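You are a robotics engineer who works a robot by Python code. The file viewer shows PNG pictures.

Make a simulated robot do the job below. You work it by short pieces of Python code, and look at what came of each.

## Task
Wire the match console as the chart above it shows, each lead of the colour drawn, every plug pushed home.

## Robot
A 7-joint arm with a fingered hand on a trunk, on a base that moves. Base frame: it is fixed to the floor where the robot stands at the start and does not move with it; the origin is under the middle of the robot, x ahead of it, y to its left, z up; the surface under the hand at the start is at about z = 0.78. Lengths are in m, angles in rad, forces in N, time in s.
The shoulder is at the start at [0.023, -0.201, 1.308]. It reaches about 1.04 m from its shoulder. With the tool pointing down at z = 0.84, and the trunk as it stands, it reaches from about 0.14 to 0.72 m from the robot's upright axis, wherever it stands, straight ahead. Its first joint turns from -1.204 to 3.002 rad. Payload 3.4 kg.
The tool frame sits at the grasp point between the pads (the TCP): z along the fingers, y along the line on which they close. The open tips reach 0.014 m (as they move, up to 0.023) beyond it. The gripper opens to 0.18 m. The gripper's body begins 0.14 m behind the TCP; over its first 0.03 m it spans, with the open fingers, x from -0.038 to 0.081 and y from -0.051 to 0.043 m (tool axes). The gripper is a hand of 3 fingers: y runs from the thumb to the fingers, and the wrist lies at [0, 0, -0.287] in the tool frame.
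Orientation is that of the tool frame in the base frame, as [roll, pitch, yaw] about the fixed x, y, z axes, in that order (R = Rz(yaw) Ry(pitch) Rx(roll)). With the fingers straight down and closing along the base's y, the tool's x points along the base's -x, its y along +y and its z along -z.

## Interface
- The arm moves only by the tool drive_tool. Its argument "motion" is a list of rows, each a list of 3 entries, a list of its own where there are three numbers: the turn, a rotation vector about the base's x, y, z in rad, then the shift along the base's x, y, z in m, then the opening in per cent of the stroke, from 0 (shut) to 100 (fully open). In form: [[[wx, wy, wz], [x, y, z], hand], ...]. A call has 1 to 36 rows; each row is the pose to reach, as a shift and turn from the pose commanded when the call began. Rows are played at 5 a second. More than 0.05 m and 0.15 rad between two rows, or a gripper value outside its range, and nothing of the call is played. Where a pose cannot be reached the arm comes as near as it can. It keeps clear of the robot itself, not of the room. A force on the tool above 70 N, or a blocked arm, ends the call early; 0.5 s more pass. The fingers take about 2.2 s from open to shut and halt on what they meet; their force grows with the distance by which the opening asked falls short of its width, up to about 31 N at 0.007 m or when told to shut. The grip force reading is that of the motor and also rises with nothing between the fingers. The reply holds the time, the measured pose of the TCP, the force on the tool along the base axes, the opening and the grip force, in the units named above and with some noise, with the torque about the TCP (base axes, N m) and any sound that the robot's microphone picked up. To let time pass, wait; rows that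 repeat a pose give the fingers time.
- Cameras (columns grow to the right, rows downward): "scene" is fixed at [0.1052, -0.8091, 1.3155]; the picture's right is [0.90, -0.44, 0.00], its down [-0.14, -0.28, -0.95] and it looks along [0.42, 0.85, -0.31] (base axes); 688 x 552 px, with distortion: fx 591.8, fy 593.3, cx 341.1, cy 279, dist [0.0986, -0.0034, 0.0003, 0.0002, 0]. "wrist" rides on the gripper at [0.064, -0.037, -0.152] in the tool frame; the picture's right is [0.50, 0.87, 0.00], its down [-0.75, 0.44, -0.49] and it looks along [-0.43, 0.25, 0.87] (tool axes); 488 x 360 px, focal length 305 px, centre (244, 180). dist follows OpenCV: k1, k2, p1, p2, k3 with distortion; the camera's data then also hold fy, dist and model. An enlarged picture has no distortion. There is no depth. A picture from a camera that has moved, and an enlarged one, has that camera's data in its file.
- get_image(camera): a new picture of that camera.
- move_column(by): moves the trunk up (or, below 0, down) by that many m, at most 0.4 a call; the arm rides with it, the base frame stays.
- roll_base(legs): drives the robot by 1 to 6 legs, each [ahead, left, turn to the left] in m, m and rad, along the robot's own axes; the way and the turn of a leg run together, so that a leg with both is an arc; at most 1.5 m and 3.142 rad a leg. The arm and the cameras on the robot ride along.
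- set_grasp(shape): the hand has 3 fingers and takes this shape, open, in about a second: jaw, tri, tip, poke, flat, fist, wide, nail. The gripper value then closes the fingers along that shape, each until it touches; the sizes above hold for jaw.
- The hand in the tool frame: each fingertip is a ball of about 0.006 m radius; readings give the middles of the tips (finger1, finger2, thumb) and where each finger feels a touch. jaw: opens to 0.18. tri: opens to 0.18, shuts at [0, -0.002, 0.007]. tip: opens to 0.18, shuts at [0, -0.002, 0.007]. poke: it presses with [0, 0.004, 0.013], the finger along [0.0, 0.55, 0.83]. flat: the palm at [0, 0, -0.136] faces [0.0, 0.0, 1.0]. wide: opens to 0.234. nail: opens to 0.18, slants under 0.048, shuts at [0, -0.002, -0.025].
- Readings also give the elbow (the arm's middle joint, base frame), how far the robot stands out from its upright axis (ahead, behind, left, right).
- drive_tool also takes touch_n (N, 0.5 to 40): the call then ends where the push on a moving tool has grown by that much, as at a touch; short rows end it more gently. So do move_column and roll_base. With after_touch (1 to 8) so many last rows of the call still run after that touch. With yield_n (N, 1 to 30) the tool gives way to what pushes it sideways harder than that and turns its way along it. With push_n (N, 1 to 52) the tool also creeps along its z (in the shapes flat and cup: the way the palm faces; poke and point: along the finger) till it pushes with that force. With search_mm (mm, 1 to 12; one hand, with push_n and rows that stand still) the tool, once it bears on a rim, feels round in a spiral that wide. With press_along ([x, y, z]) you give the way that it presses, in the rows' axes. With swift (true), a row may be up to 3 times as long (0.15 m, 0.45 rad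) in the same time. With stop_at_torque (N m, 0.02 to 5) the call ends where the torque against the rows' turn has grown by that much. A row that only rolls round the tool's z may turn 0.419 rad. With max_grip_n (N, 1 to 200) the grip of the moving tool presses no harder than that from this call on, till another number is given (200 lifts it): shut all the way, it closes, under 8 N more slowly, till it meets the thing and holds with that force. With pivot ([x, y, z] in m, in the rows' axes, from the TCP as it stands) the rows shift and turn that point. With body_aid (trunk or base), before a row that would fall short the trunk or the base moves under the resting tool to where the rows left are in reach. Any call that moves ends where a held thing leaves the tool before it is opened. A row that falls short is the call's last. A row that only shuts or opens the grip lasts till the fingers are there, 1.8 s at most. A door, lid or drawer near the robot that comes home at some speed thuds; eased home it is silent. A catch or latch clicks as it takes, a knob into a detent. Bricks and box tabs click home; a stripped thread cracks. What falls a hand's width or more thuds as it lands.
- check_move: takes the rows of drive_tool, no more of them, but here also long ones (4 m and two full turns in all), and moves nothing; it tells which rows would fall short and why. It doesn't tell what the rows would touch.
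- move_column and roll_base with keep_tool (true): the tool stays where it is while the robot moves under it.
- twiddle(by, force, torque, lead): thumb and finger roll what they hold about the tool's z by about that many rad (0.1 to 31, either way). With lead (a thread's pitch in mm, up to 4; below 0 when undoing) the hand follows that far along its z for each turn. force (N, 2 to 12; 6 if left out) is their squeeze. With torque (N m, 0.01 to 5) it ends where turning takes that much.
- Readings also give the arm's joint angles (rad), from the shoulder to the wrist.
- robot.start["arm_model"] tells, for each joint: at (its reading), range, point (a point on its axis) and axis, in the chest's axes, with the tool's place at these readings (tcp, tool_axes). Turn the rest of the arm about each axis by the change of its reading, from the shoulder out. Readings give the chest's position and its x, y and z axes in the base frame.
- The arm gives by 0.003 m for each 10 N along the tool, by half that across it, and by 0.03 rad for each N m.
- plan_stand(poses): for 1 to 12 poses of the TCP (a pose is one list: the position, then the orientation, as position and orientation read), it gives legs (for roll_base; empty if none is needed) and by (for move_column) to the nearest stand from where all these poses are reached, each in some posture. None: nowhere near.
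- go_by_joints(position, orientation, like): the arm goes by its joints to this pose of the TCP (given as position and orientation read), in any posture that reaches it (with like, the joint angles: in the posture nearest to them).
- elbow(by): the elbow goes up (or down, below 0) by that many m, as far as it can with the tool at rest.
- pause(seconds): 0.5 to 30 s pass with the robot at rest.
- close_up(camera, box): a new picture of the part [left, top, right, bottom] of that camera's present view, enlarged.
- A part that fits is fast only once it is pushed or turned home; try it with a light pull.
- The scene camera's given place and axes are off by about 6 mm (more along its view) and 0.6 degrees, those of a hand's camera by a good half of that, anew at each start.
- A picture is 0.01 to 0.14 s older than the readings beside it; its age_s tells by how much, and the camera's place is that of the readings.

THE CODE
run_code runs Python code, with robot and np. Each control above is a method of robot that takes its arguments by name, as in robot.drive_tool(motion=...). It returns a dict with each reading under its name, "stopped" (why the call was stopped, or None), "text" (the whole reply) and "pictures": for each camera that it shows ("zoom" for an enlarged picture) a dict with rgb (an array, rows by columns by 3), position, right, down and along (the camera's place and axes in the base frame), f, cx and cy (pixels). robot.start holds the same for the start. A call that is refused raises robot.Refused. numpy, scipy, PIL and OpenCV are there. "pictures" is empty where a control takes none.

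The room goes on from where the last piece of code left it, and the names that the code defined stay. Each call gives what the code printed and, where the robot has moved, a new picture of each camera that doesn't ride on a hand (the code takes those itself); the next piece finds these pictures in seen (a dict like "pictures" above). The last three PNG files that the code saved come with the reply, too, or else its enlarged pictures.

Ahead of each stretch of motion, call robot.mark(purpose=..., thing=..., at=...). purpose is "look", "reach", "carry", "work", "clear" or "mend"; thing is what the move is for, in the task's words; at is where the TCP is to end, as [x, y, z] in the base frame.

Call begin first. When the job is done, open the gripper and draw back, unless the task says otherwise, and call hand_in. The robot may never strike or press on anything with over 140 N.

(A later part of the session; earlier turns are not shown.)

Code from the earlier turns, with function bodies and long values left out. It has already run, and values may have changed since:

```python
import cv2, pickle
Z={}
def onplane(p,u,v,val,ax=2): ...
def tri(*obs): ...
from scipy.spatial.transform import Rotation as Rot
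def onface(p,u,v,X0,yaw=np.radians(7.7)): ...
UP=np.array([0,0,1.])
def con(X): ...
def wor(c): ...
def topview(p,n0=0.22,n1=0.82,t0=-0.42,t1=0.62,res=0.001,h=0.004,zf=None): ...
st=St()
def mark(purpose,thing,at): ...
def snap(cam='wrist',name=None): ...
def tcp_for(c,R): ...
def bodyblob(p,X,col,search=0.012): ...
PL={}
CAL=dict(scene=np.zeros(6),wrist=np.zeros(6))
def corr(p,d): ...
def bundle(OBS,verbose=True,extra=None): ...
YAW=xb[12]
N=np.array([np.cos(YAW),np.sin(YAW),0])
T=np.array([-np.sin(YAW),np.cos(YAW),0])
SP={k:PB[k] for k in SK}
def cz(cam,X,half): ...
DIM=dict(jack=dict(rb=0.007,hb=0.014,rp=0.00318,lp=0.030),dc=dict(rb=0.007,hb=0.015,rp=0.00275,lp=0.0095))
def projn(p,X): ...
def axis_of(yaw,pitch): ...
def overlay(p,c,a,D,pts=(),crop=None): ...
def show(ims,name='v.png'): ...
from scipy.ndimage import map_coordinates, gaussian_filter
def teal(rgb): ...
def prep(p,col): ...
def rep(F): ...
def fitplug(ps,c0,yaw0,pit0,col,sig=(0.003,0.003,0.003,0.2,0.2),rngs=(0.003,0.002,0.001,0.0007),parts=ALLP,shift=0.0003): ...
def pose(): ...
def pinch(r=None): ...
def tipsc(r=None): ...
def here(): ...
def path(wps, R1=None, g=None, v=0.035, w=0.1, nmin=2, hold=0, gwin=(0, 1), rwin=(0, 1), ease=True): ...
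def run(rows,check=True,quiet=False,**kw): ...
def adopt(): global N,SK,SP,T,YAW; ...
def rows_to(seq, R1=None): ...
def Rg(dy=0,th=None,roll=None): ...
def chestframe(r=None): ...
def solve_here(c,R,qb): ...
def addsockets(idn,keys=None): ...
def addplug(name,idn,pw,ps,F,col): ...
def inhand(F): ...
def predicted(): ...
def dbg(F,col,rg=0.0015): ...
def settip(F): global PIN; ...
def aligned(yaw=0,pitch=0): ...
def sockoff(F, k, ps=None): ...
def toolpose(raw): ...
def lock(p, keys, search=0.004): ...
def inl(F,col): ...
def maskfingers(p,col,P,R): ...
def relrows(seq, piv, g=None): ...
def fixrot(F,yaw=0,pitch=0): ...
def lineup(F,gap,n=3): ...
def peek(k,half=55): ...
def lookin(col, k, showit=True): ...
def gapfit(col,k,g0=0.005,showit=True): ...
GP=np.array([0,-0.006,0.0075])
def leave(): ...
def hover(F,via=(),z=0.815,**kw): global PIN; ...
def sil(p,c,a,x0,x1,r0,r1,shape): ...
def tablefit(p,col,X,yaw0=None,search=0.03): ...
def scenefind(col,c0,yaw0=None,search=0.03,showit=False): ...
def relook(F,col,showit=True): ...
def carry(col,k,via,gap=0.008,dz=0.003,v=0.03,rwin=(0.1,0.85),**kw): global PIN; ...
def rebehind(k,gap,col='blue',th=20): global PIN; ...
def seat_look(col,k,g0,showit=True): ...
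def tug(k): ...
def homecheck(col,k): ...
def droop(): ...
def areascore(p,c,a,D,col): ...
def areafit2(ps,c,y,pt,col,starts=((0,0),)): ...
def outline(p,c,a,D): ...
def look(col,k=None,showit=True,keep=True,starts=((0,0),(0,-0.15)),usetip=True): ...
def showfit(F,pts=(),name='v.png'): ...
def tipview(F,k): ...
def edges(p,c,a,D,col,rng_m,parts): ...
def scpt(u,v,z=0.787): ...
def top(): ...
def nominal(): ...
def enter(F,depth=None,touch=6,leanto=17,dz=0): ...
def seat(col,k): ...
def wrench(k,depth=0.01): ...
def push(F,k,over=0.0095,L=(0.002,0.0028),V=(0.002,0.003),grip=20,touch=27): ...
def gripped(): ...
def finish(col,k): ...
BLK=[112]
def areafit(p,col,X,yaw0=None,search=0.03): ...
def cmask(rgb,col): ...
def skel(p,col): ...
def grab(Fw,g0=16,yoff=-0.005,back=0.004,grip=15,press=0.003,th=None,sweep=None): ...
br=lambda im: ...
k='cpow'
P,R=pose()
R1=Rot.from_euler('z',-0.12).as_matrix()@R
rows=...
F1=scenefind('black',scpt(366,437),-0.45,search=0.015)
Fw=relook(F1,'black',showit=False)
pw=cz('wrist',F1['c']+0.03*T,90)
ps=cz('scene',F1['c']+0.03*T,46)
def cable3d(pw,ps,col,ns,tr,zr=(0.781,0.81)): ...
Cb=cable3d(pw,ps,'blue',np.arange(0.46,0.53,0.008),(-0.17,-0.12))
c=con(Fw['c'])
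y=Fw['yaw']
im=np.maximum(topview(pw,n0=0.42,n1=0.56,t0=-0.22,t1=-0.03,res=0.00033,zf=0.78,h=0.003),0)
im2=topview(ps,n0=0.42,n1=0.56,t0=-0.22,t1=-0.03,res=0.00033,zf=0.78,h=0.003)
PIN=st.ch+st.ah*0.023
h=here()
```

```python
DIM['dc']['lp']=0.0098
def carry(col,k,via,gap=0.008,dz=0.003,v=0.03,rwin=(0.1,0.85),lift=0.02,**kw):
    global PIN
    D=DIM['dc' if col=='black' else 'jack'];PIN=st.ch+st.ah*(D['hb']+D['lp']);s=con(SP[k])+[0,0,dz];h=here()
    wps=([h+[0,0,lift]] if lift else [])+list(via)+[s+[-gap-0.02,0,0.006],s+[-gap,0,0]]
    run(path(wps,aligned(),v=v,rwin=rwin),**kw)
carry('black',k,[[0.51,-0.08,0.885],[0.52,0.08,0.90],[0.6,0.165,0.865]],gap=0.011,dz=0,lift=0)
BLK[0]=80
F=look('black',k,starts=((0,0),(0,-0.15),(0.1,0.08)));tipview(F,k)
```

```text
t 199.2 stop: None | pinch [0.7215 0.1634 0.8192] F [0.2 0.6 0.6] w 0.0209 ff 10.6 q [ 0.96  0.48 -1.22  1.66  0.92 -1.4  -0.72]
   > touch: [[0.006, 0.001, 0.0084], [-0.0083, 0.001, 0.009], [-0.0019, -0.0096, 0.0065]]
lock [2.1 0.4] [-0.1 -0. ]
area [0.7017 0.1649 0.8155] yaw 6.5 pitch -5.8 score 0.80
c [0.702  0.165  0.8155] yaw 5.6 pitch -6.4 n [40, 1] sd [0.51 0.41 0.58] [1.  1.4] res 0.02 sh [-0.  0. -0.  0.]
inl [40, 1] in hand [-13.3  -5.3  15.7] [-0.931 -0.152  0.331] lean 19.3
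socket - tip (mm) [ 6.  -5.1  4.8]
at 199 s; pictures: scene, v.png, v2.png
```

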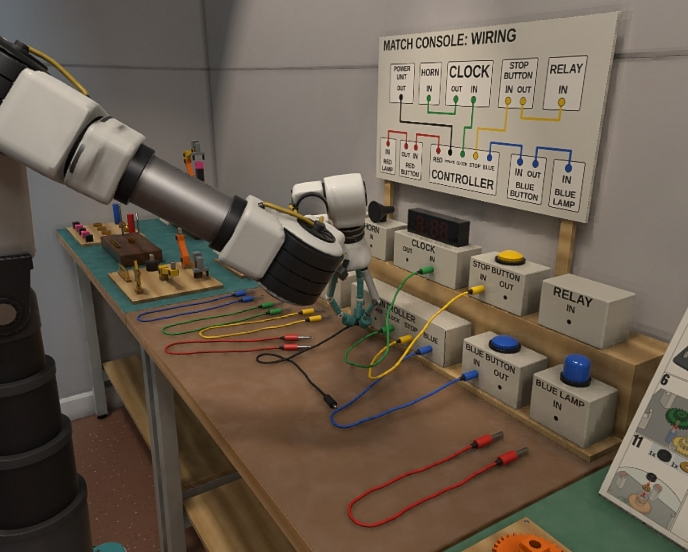

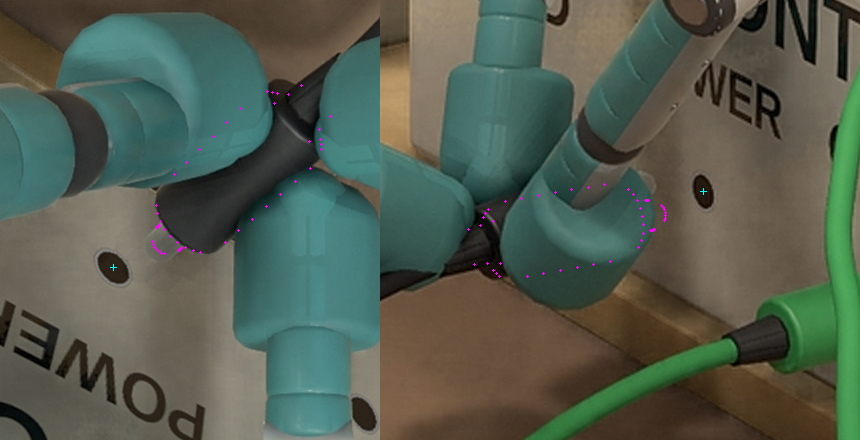

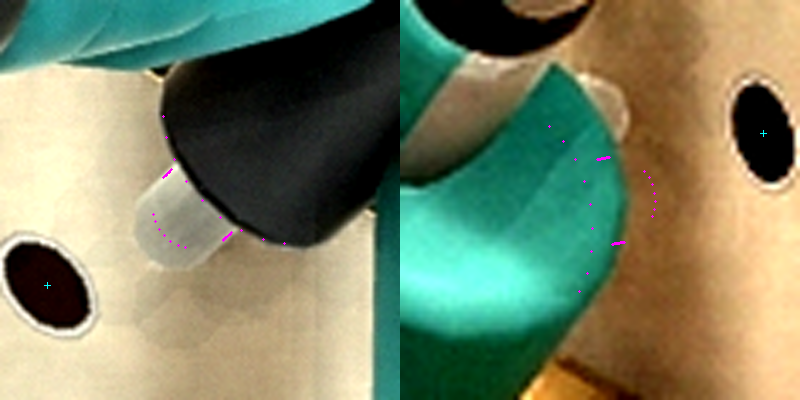

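```python
def tv2px(F,i,x,y):
    p=F['ps'][i];kk=p['f']/((F['tip']-p['position'])@p['along']);u,v=projn(p,F['tip']-F['a']*0.003);h=int(0.013*kk);s=400/(2*h)
    return np.array([max(int(u-h),0)+(x-400*i+0.5)/s,max(int(v-h),0)+(y+0.5)/s])
def sf2px(F,i,x,y):
    p=F['ps'][i];s=1.25 if i==0 else 2.0;hw=190 if i==0 else 240;H,W=p['rgb'].shape[:2];u,v=(projn(p,F['c']+F['a']*0.014)*s).astype(int);u=int(np.clip(u,hw,int(W*s)-hw));v=int(np.clip(v,220,int(H*s)-220))
    return np.array([(u-hw+x-380*i+0.5)/s,(v-220+y+0.5)/s])
tipX,e=tri((F['ps'][0],*tv2px(F,0,170,234)),(F['ps'][1],*tv2px(F,1,606,113)));print(con(SP[k]-tipX)*1000,e)
rearX,e=tri((F['ps'][0],*sf2px(F,0,290,118)),(F['ps'][1],*sf2px(F,1,486,243)));print(con(tipX-rearX)*1000,e)
a=con(tipX-rearX);a/=np.linalg.norm(a);y0,p0=np.arctan2(a[1],a[0]),np.arcsin(a[2]);print(np.degrees([y0,p0]))
def refit(F,k,col,c,y0,p0,sig=(.0007,.0007,.0007,.05,.05)):
    G=fitplug(F['ps'],c,y0,p0,col,sig=sig,shift=0.0001,rngs=(0.001,0.001,0.0007));G['inl']=inl(G,col);rep(G);G['P'],G['R']=F['P'],F['R']
    st.ch=G['R'].T@(G['c']-G['P']);st.ah=G['R'].T@G['a'];G['d']=con(SP[k]-G['tip']);print(G['inl'],'in hand',(st.ch*1000).round(1),st.ah.round(3),'socket - tip',(G['d']*1000).round(1));return G
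F2=refit(F,k,'black',tipX-axis_of(y0,p0)*0.0235,y0,p0);showfit(F2,[SP[k]]);tipview(F2,k)
```

```text
[11.9598 -1.0512 -3.484 ] [0.3, 0.3]
[34.8695  0.7666  2.9188] [0.9, 0.9]
[1.2594 4.7837]
c [0.6971 0.1627 0.8193] yaw 1.4 pitch 3.3 n [44, 7] sd [0.41 0.31 0.38] [0.8 1.2] res 0.02 sh [-0. -0. -0. -0.]
[43, 5] in hand [-9.2 -5.9 10.6] [-0.966 -0.205  0.158] socket - tip [10.6 -1.1 -3.1]
at 199 s; pictures: v.png, v2.png
```

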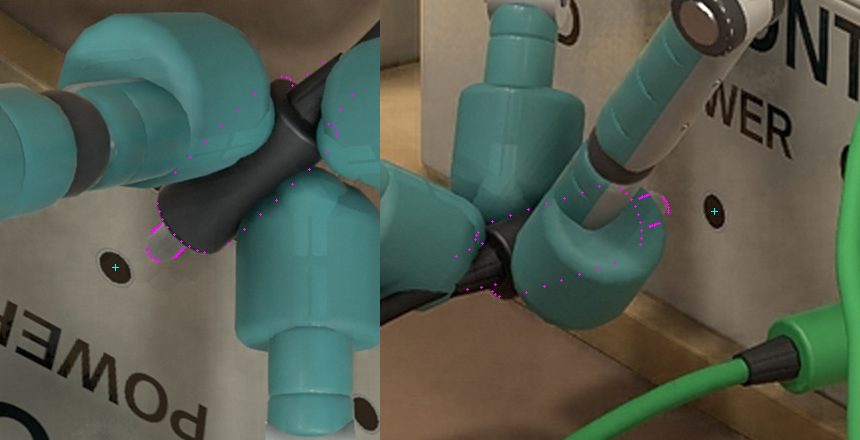

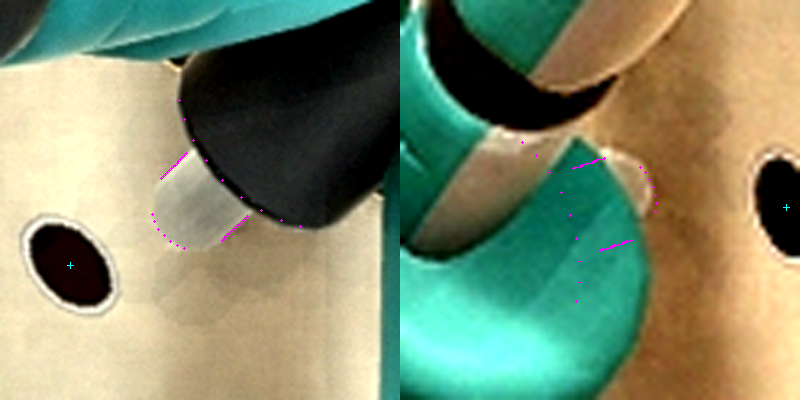

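```python
def track(col,k,sig=(.001,.001,.001,.05,.05)):
    raw=robot.get_image(camera='wrist')['pictures']['wrist'];P,R=toolpose(raw)
    c=P+R@st.ch;a=R@st.ah;ac=con(a);y,p=np.arctan2(ac[1],ac[0]),np.arcsin(ac[2])
    pw=cz('wrist',c+0.012*a,55);ps=cz('scene',c+0.015*a,46);pw0=pw['position'].copy()
    lw,ls=lock(pw,[k]),lock(ps,[k]);print('lock',lw,ls);dP=pw['position']-pw0
    G=refit(dict(ps=[pw,ps],P=P+dP,R=R),k,col,c+dP,y,p,sig);showfit(G,[SP[k]]);tipview(G,k);return G
mark('work','plug into CONTROLLER POWER',SP[k]-0.023*N)
F2['d']=F2['d']+[0,0,-0.0003];F2['pitch']=0.005
run(lineup(F2,0.0055,2),check=False)
F=track('black',k)
```

```text
t 200.1 stop: None | pinch [0.7256 0.1619 0.8154] F [-0.2 -0.1 -0.4] w 0.0209 ff 10.5 q [ 0.96  0.47 -1.22  1.63  0.91 -1.4  -0.7 ]
   > touch: [[0.0063, 0.0009, 0.0084], [-0.0077, 0.001, 0.0093], [-0.0011, -0.0099, 0.0065]]
lock [ 0.253  -0.1602] [-0.0716 -0.0462]
c [0.7011 0.1619 0.8164] yaw 0.4 pitch 3.4 n [39, 10] sd [0.34 0.33 0.51] [0.7 1.2] res 0.04 sh [-0. -0. -0. -0.]
[38, 7] in hand [-9.6 -5.7 11. ] [-0.968 -0.198  0.156] socket - tip [ 6.7  0.1 -0.3]
at 200 s; pictures: scene, v.png, v2.png
```

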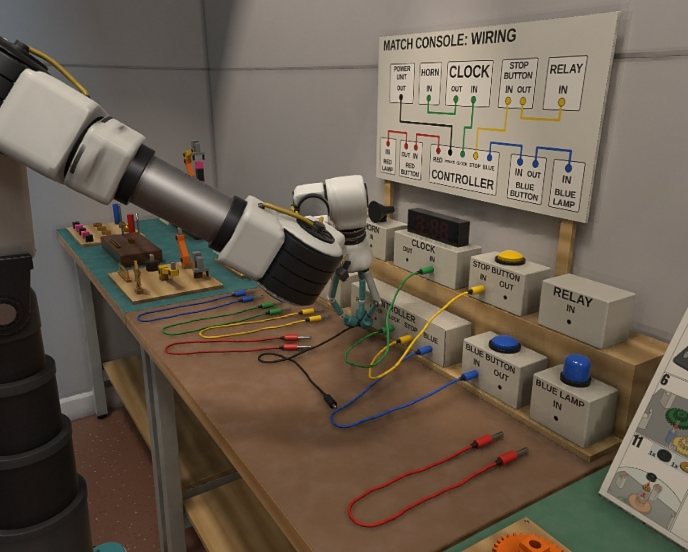

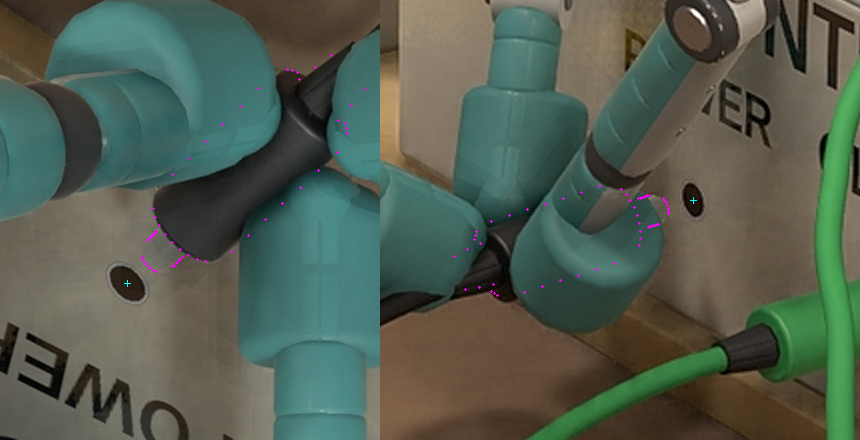

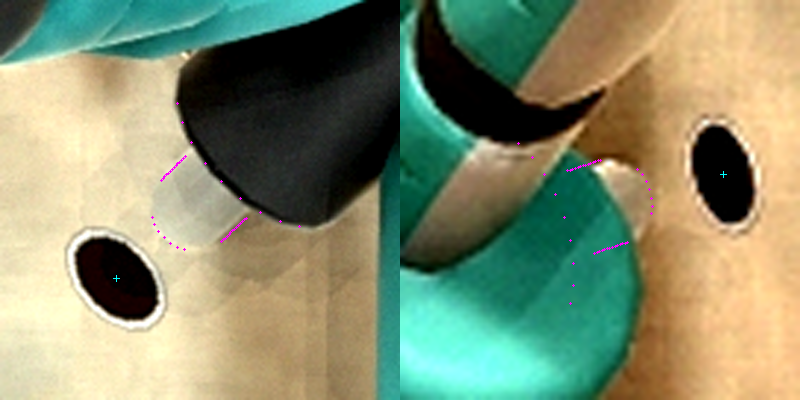

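```python
d=F['d'];z=d[2]-0.0002
rows=relrows([([x,d[1],z+max(x-0.008,0)*0.12],[0,0,0]) for x in (0.003,0.0055,0.008,0.010,0.012)],np.zeros(3))
run(rows,check=False,touch_n=5);wrench(k,0.003)
pw=cz('wrist',SP[k]-0.012*N,45);ps=cz('scene',SP[k]-0.012*N,46);show([br(pw['rgb']),br(ps['rgb'][94:454,100:588])])
```

```text
t 202.1 stop: stopped in row 5: the force on the tool changed by as much as was asked; the commanded pose now lies on the row's line, as far along as the tool got | pinch [0.7363 0.1612 0.8131] F [-2.1  0.6 -1.2] w 0.0203 ff 15.1 q [ 0.97  0.45 -1.21  1.59  0.92 -1.39 -0.73]
   > touch: [[0.006, 0.0008, 0.008], [-0.0066, 0.001, 0.0099], [0.0003, -0.0108, 0.0063]]
   > stopped in row 5: the force on the tool changed by as much as was asked; the commanded pose now lies on the row's line, as far along as the tool got
F [-2.1  0.6 -1.2] M at socket [-0.008 -0.064 -0.023]
at 202 s; pictures: scene, v.png
```

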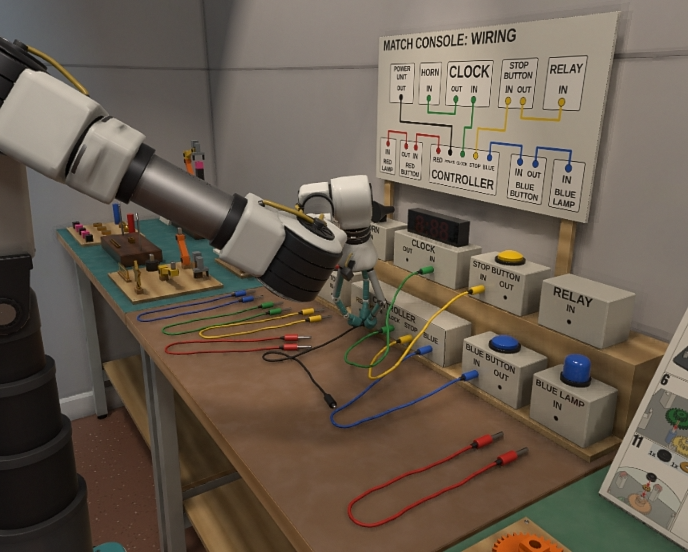

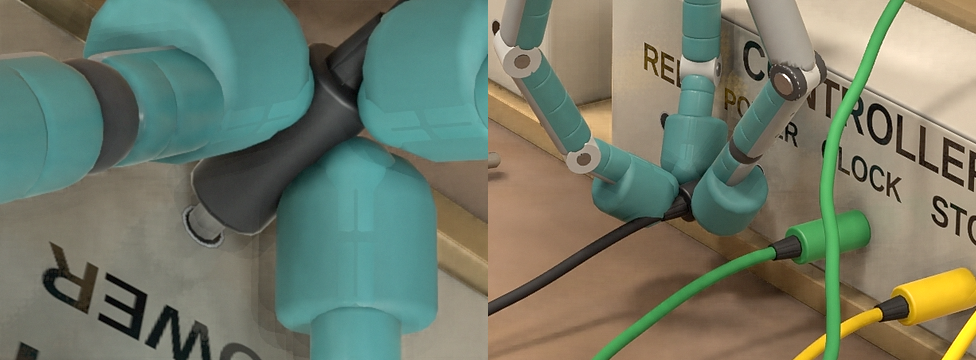

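```python
P,R=pose();piv=R@np.array([0,-0.004,0.008])
rows=relrows([([x,0,z],[0,-np.radians(a),0]) for x,z,a in ((0.003,0,0),(0.0055,0.0003,2),(0.008,0.0006,4.5),(0.0105,0.001,7),(0.013,0.0012,8),(0.013,0.0012,8))],piv)
run(rows,check=False,touch_n=13);wrench(k,0.004);print((np.array(st.r['fingertips'])*1000).round(1))
pw=cz('wrist',SP[k]-0.012*N,45);ps=cz('scene',SP[k]-0.012*N,46);show([br(pw['rgb']),br(ps['rgb'][94:454,100:588])])
```

```text
t 203.7 stop: stopped in row 5: the force on the tool changed by as much as was asked; the commanded pose now lies on the row's line, as far along as the tool got | pinch [0.7366 0.1617 0.8145] F [-5.7 -1.4  0.8] w 0.0211 ff 15.2 q [ 0.95  0.47 -1.23  1.63  0.84 -1.36 -0.69]
   > touch: [[0.0063, -0.0003, 0.0078], [-0.007, 0.0013, 0.0108], [-0.0003, -0.0107, 0.0051]]
   > stopped in row 5: the force on the tool changed by as much as was asked; the commanded pose now lies on the row's line, as far along as the tool got
F [-5.7 -1.4  0.8] M at socket [-0.016  0.036  0.024]
[[  8.7   2.9   3.9]
 [ -6.4   4.    5. ]
 [ -0.2 -14.2   5.4]]
at 204 s; pictures: scene, v.png
```

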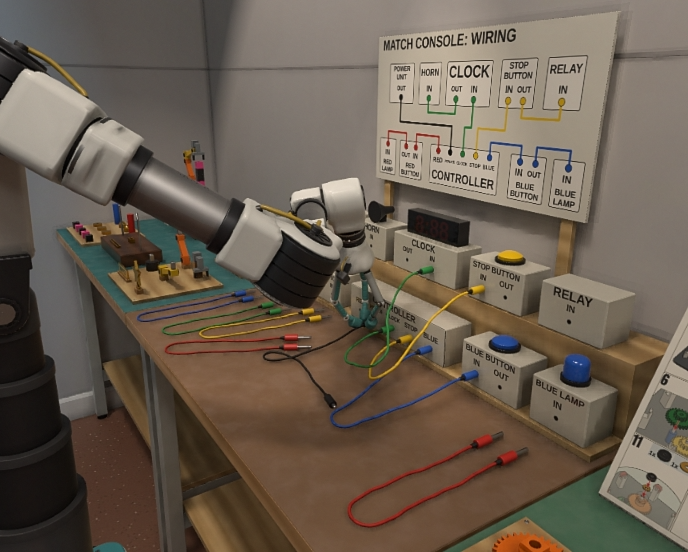

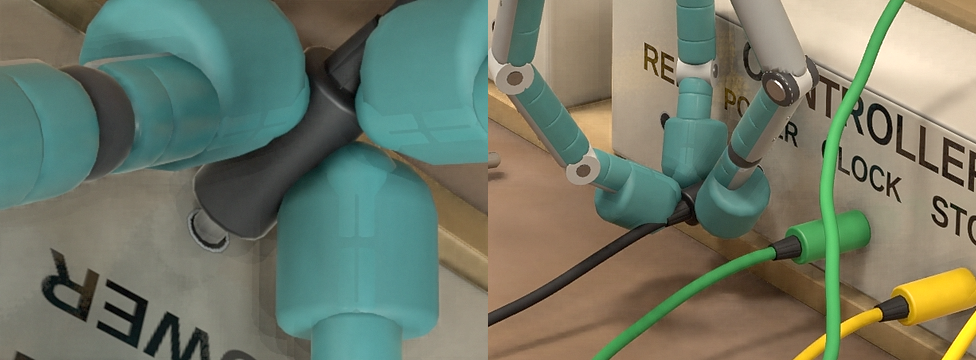

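```python
def axisview(k,col,half=40):
    D=DIM['dc' if col=='black' else 'jack'];pw=cz('wrist',SP[k]-0.018*N,half+8);ps=cz('scene',SP[k]-0.02*N,46);ims=[]
    for p,s,hw in ((pw,1.5,300),(ps,3.2,330)):
        u,v=projn(p,SP[k]-0.022*N);im=br(cv2.resize(p['rgb'],None,fx=s,fy=s,interpolation=cv2.INTER_CUBIC))
        for i,x in enumerate(np.arange(0,0.0551,0.005)):
            uv=projn(p,SP[k]-x*N)*s-0.5;cv2.circle(im,tuple(np.round(uv).astype(int)),2 if i%2==0 else 1,(0,255,255),-1)
        u=int(np.clip(u*s,hw,im.shape[1]-hw));v=int(np.clip(v*s,250,im.shape[0]-250));ims.append(im[v-250:v+250,u-hw:u+hw]);p['crop']=(s,u-hw,v-250)
    show(ims);return pw,ps
def apx(p,x,y,xoff=0): s,x0,y0=p['crop'];return ((x-xoff+x0+.5)/s,(y+y0+.5)/s)
pw,ps=axisview(k,'black')
```

```text
at 204 s; pictures: v.png
```

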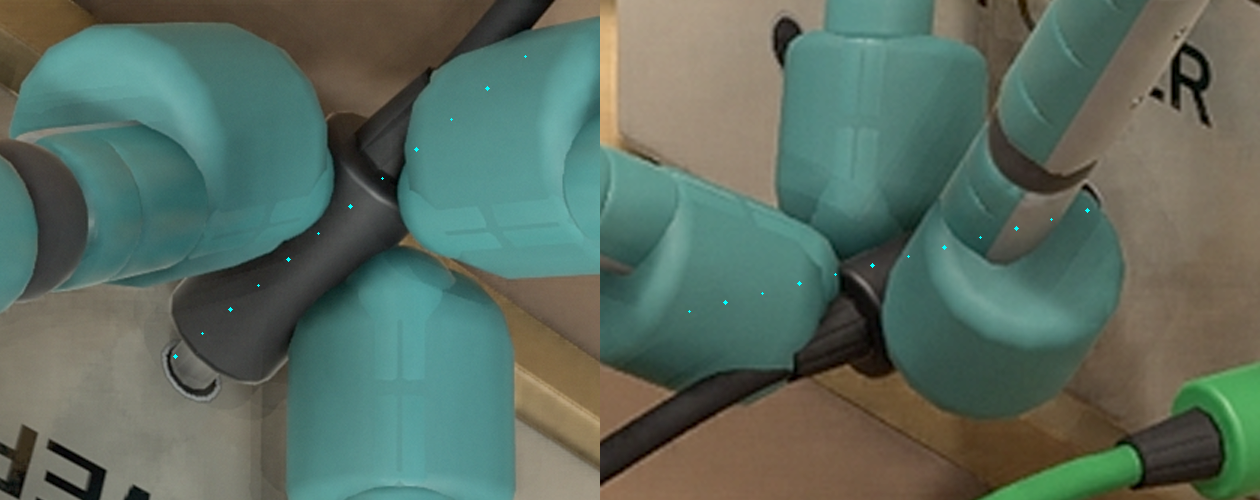

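```python
rows=relrows([([x,0,z],[0,0,0]) for x,z in ((0.001,0.002),(0.002,0.004),(0.003,0.006),(0.003,0.0065),(0.003,0.0065))],np.zeros(3))
run(rows,check=False);wrench(k,0.004);print((np.array(st.r['fingertips'])*1000).round(1))
pw,ps=axisview(k,'black')
```

```text
t 205.1 stop: None | pinch [0.739  0.1608 0.8201] F [-8.3 -0.5  0.1] w 0.0209 ff 15.4 q [ 0.96  0.47 -1.22  1.64  0.85 -1.36 -0.7 ]
   > touch: [[0.008, -0.0011, 0.0085], [-0.0056, -0.0002, 0.011], [0.0004, -0.0114, 0.0064]]
F [-8.3 -0.5  0.1] M at socket [-0.017 -0.018  0.002]
[[  9.4   1.5   4.8]
 [ -6.4   4.    5. ]
 [ -0.2 -14.2   5.4]]
at 205 s; pictures: scene, v.png
```

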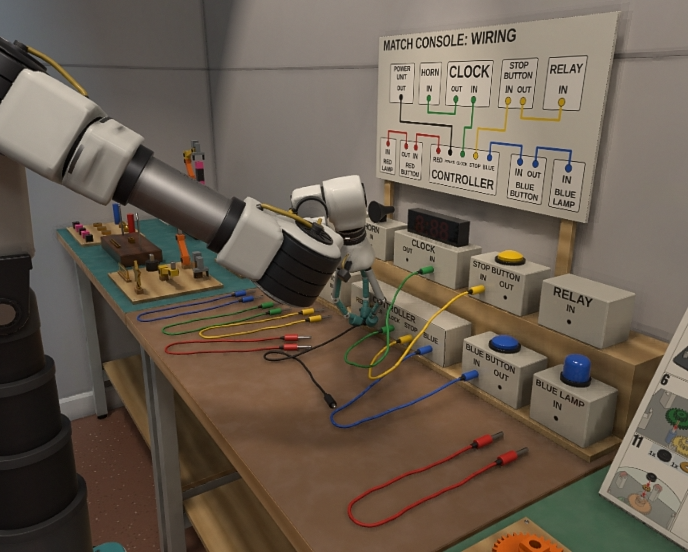

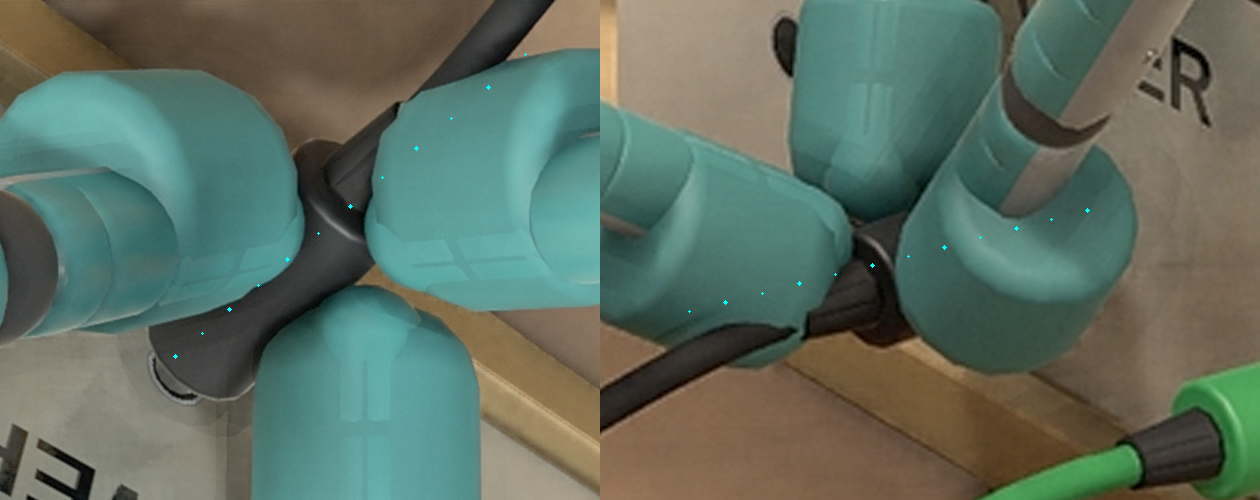

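```python
rows=relrows([([x,0,z],[0,0,0]) for x,z in ((0.001,0.0015),(0.003,0.0025),(0.0055,0.003),(0.008,0.003),(0.008,0.003),(0.008,0.003))],np.zeros(3))
run(rows,check=False);st.W=wrench(k,0.004);print((np.array(st.r['fingertips'])*1000).round(1))
pw,ps=axisview(k,'black')
```

```text
t 206.6 stop: None | pinch [0.744  0.1621 0.8244] F [-15.3  -0.9   2. ] w 0.0199 ff 15.4 q [ 0.97  0.46 -1.22  1.62  0.86 -1.36 -0.71]
   > mean force: [-14.61, -2.25, 1.58]
   > touch: [[0.0089, -0.0007, 0.0088], [-0.0052, -0.001, 0.0124], [-0.0005, -0.0122, 0.0084]]
   > heard: snap
F [-14.8  -0.5   1.6] M at socket [-0.027 -0.334  0.124]
[[  9.6   2.2   4.7]
 [ -4.2   2.7   5.4]
 [  0.2 -12.6   4.6]]
at 207 s; pictures: scene, v.png
```

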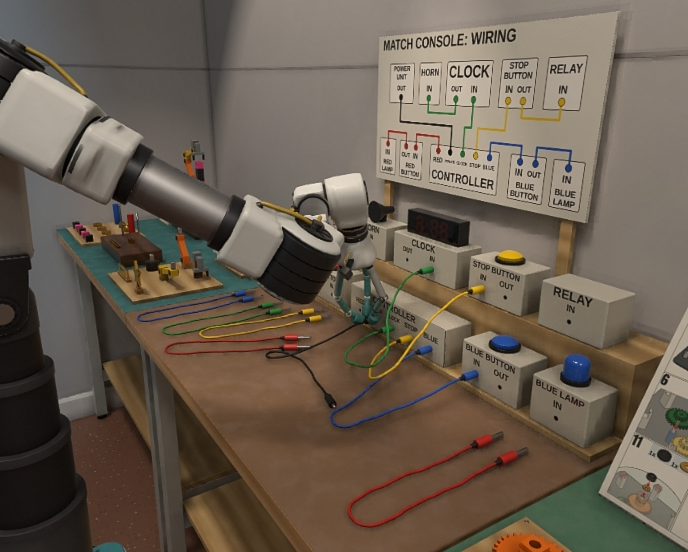

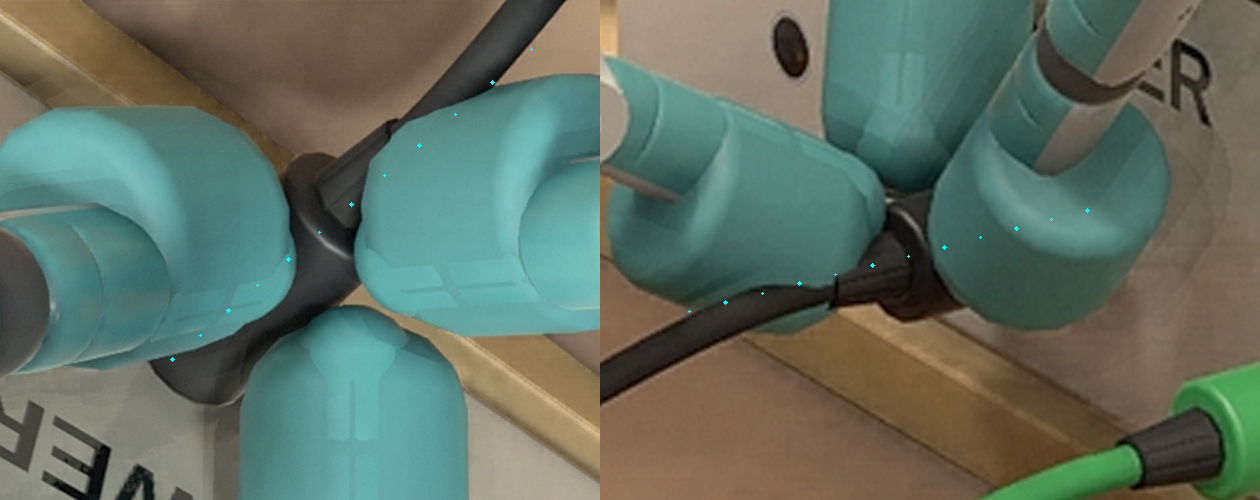

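```python
st.W=(np.array([-13.8,-0.5,0]),st.W[1]);tug(k)
def leave_lean(lean=10):
    P,R=pose();piv=R@np.array([0,-0.004,0.008])
    return relrows([([-0.001,0,0],[0,-np.radians(lean*0.4),0],8),([-0.004,0,0.001],[0,-np.radians(lean*0.8),0],15),([-0.012,0,0.006],[0,-np.radians(lean),0],18)],piv)
mark('clear','black lead plug',SP[k]-0.045*N+[0,0,0.03])
run(leave_lean(),check=False)
F1=dict(c=PL['yB1'][0],yaw=np.radians(-3),a=axis_of(np.radians(-3),0));print(con(F1['c']))
mark('reach','yellow lead, first plug',F1['c']+[0,0,0.03])
PIN=GP.copy();h=here()
hover(F1,via=[h+[-0.012,0.003,0.035]])
Fw=relook(F1,'yellow');BLK[0]=80;homecheck('black','cpow');
```

```text
t 208.0 stop: None | pinch [0.7417 0.1604 0.8235] F [ 0.4 -0.9  1.3] w 0.0164 ff 5.1 q [ 0.96  0.47 -1.22  1.63  0.85 -1.36 -0.7 ]
   > touch: [[0.0049, -0.0002, 0.0078], -, [-0.0004, -0.0066, 0.0083]]
F [ 0.4 -0.9  1.3] M at socket [0.001 0.032 0.015]
t 209.2 stop: None | pinch [0.7289 0.1598 0.8346] F [0.1 0.1 0.3] w 0.0329 ff 0.1 q [ 0.87  0.54 -1.25  1.8   0.6  -1.3  -0.58]
[0.665  0.3442 0.7871]
t 211.7 stop: None | pinch [0.66   0.3463 0.8142] F [-0.1  0.1 -0.6] w 0.0329 ff 0.0 q [ 0.98  0.02 -1.25  1.35  0.77 -1.53 -0.32]
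c [0.6656 0.3448 0.787 ] yaw -9.2 pitch -0.4 n [66] sd [0.2  0.07 0.2 ] [0.2 0.5] res 0.02 sh [ 0. -0.]
  area score 0.98 inl [66] edge-area (mm) [ 0.1 -0.1  0. ] 0.2 deg
wrist - scene (mm) [ 0.7  0.6 -0. ]
cpow gap 0.6 +- 0.3 11
at 212 s; pictures: scene, v.png
```

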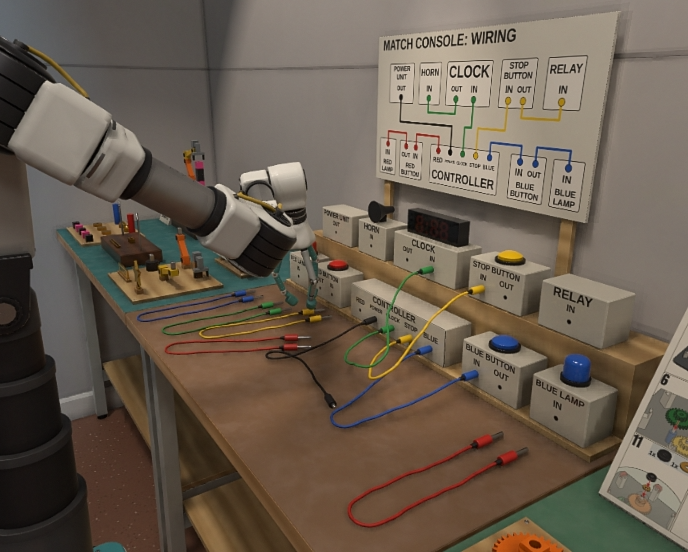

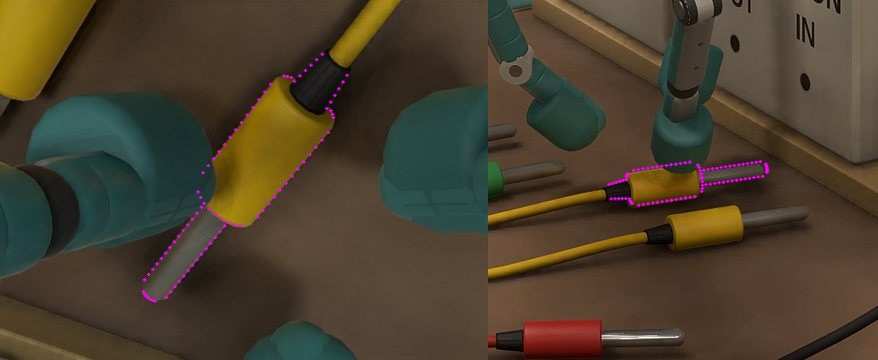

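```python
grab(Fw,back=0.003);gripped()
k='sto';mark('carry','yellow lead plug to STOP BUTTON OUT',SP[k]-0.053*N)
carry('yellow',k,[[0.675,0.32,0.91],[0.65,0.17,1.01],[0.67,-0.04,1.01],[0.735,-0.12,0.97]],gap=0.009,rwin=(0.05,0.5))
F=look('yellow',k,starts=((0,0),(0,-0.15),(-0.2,-0.1)))
```

```text
t 214.3 stop: None | pinch [0.6623 0.3456 0.787 ] F [ 0.2 -0.7  3.5] w 0.0222 ff 15.1 q [ 0.96 -0.   -1.28  1.28  0.73 -1.48 -0.22]
   > mean force: [0.06, -0.49, 3.43]
   > touch: [[0.0033, 0.0043, 0.003], [-0.0031, 0.0026, 0.0063], [0.0001, -0.0114, 0.0066]]
[[-0.0055  0.0127  0.0034]
 [ 0.0023  0.0113  0.0064]
 [-0.0043 -0.0083  0.0014]]
tips [[3.6, 5.7, 4.5], [-4.7, 5.8, 3.0], [-0.8, -15.0, 5.3]]
t 220.8 stop: None | pinch [ 0.7967 -0.1264  0.9433] F [-0.1  0.1  0.3] w 0.02 ff 10.6 q [ 1.2   0.79 -1.08  1.44  1.26 -1.55 -1.  ]
   > touch: [-, -, [0.0005, -0.011, 0.0073]]
lock [0.9 0.8] [-0.1 -0. ]
area [ 0.7504 -0.125   0.9429] yaw -1.7 pitch 4.7 score 1.24
c [ 0.7508 -0.1251  0.9427] yaw -2.2 pitch 4.8 n [39, 27] sd [0.23 0.2  0.2 ] [0.3 0.4] res 0.06 sh [ 0. -0.  0. -0.]
inl [39, 28] in hand [-2.  -3.3 10.3] [-0.997 -0.035  0.067] lean 3.9
socket - tip (mm) [11.   1.7 -4. ]
at 221 s; pictures: scene, v.png
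```

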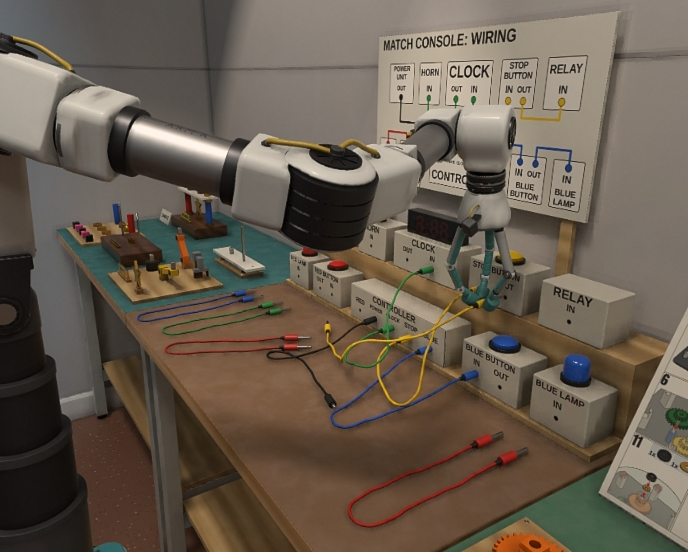

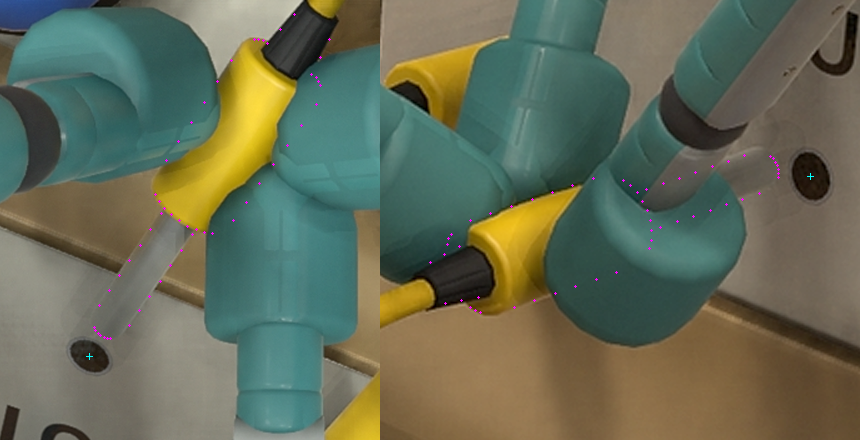

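```python
mark('work','plug into STOP BUTTON OUT',SP[k]-0.034*N)
F['d'][2]-=0.0008;F['pitch']+=0.01
run(lineup(F,0.007,3),check=False)
F=look('yellow',k,starts=((0,0),));tipview(F,k)
```

```text
t 221.8 stop: None | pinch [ 0.8016 -0.1235  0.9371] F [-0.9  0.  -0.3] w 0.02 ff 10.3 q [ 1.25  0.71 -1.1   1.26  1.31 -1.62 -1.12]
   > touch: [-, -, [-0.0001, -0.0108, 0.0077]]
lock [ 1.1 -0.7] [-0.  -0.1]
area [ 0.7555 -0.1248  0.9419] yaw 0.0 pitch 1.0 score 1.21
c [ 0.7556 -0.1251  0.9421] yaw -0.6 pitch 1.0 n [46, 20] sd [0.22 0.19 0.2 ] [0.3 0.4] res 0.06 sh [ 0.  0. -0.  0.]
inl [46, 21] in hand [-1.8 -3.4 10. ] [-0.998 -0.044  0.042] lean 2.4
socket - tip (mm) [ 6.   0.4 -0.4]
at 222 s; pictures: scene, v.png, v2.png
```

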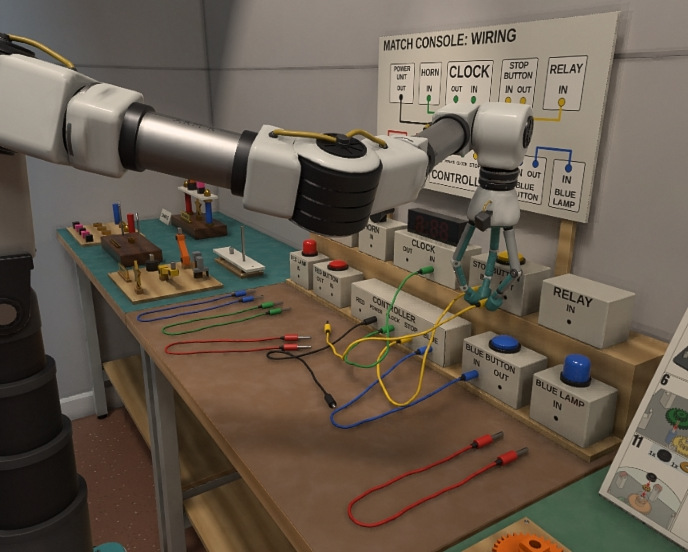

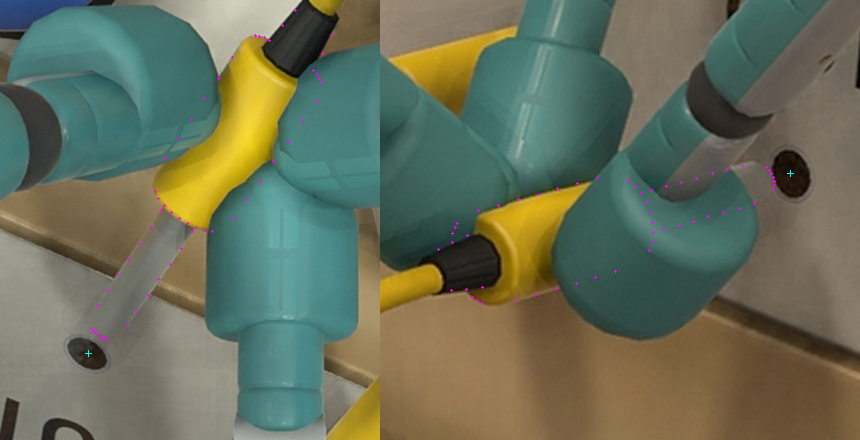

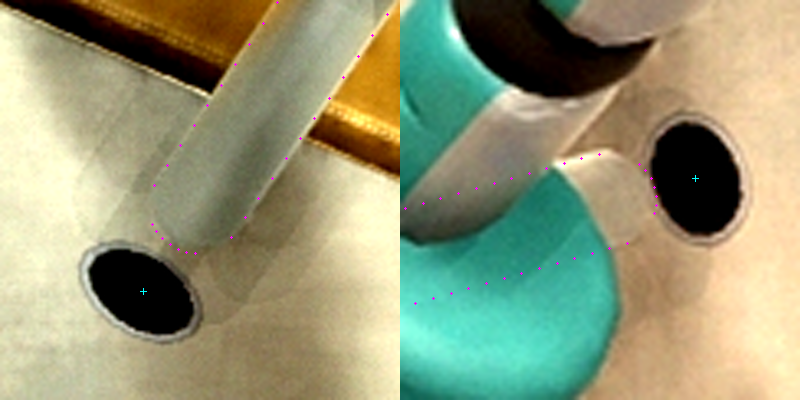

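```python
z3c=corr(Z['z3'],CAL['scene']);zbc=corr(Z['zb'],CAL['scene'])
e1=con(onface(z3c,323,103,SP['sto'],YAW));print('stop box top corner',e1)
zt=e1[2]
for nme,uv,dz in (('bezel centre',(294,69),0.003),('bezel l',(260,66),0.003),('bezel r',(328,72),0.003)): print(nme,con(onplane(z3c,*uv,zt+dz)))
bc=onplane(z3c,294,69,zt+0.003);print('top of button',con(onface(z3c,294,56,bc,YAW)))
e2=con(onface(z3c,308,316,SP['bbo'],YAW));print('bb top',e2,con(onplane(z3c,281,265,e2[2]+0.003)),con(onplane(z3c,246,260,e2[2]+0.003)))
e3=con(onface(z3c,463,388,SP['bl'],YAW));lc=onplane(z3c,439,340,e3[2]+0.003);print('lamp',e3,con(lc),con(onface(z3c,440,290,lc,YAW)))
e4=con(onface(zbc,380,118,SP['horn'],YAW));print('horn box',e4)
e5=con(onface(zbc,241,268,SP['rbi'],YAW));print('red button',e5,con(onplane(zbc,231,233,e5[2]+0.003)))
P,R=F['P'],F['R'];print('PIP now',con(P+R@np.array([-0.048,0.028,-0.075])))
Hc=con(SP['horn']);print('horn mouth',[con(onface(zbc,u,v,wor([n_,0,0]),YAW)) for n_ in (0.81,0.82) for u,v in ((341,66),(345,33),(338,99))])
```

```text
stop box top corner [ 0.8056 -0.1589  0.9943]
bezel centre [ 0.8469 -0.0928  0.9973]
bezel l [ 0.8302 -0.0722  0.9973]
bezel r [ 0.8634 -0.1131  0.9973]
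top of button [ 0.8469 -0.0915  1.0078]
bb top [ 0.7315 -0.2261  0.8667] [ 0.775  -0.1603  0.8697] [ 0.7591 -0.1395  0.8697]
lamp [ 0.7315 -0.3528  0.8704] [ 0.7681 -0.3068  0.8734] [ 0.7681 -0.3024  0.9088]
horn box [0.8055 0.2288 0.9951]
red button [0.7315 0.3022 0.8713] [0.7681 0.374  0.8743]
PIP now [ 0.7954 -0.1012  1.0325]
horn mouth [array([0.81  , 0.2849, 1.0232]), array([0.81  , 0.2806, 1.0491]), array([0.81  , 0.288 , 0.9971]), array([0.82  , 0.2987, 1.0195]), array([0.82  , 0.2944, 1.0458]), array([0.82  , 0.3018, 0.9931])]
at 222 s; pictures: none, as the robot has not moved
```

```python
enter(F,depth=0.0075,dz=-0.0002);wrench(k,0.006)
seat('yellow',k)
```

```text
t 224.1 stop: None | pinch [ 0.8185 -0.1244  0.9482] F [-4.6  0.1 -1.5] w 0.0193 ff 14.8 q [ 1.15  0.83 -1.07  1.49  1.18 -1.42 -1.04]
   > touch: [-, [-0.0035, 0.004, 0.0081], [-0.0004, -0.0102, 0.0057]]
F [-4.6  0.1 -1.5] M at socket [ 0.02  -0.068 -0.011]
c [ 0.7724 -0.1254  0.9412] yaw -1.8 pitch 1.4 n [15, 14] sd [1.16 0.42 0.32] [1. 1.] res 0.10 sh [-1.2 -0.4 -0.1 -0.5]
gap to face 19.2 mm in hand [-0.2 -4.   9.7] lean 14.8
t 226.7 stop: None | pinch [ 0.7444 -0.1251  0.9426] F [ 0.9 -1.   0.7] w 0.0263 ff 0.0 q [ 1.06  0.92 -1.08  1.74  1.01 -1.38 -0.83]
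c [ 0.7725 -0.1247  0.9423] yaw 0.4 pitch 0.9 n [27, 5] sd [0.85 0.7  0.88] [0.5 1.2] res 0.04 sh [-0.  -0.2  0.  -0. ]
gap 19.1 [28, 5] sleeve - tips (mm) [ 9.6  0.4 -1.2]
t 229.5 stop: stopped in row 12: the force on the tool changed by as much as was asked; the commanded pose now lies on the row's line, as far along as the tool got | pinch [ 0.7594 -0.1238  0.945 ] F [ 1.1 -0.3  6.2] w 0.0093 ff 5.1 q [ 1.09  0.87 -1.08  1.66  1.02 -1.4  -0.86]
   > touch: [-, -, [-0.0006, -0.0055, 0.0087]]
   > stopped in row 12: the force on the tool changed by as much as was asked; the commanded pose now lies on the row's line, as far along as the tool got
[-46.7543  -5.7975   4.5022]
F [ 1.1 -0.3  6.2] M at socket [-0.003  0.349 -0.012]
sto gap -0.0 +- 4.0 6
at 230 s; pictures: scene, v.png
```

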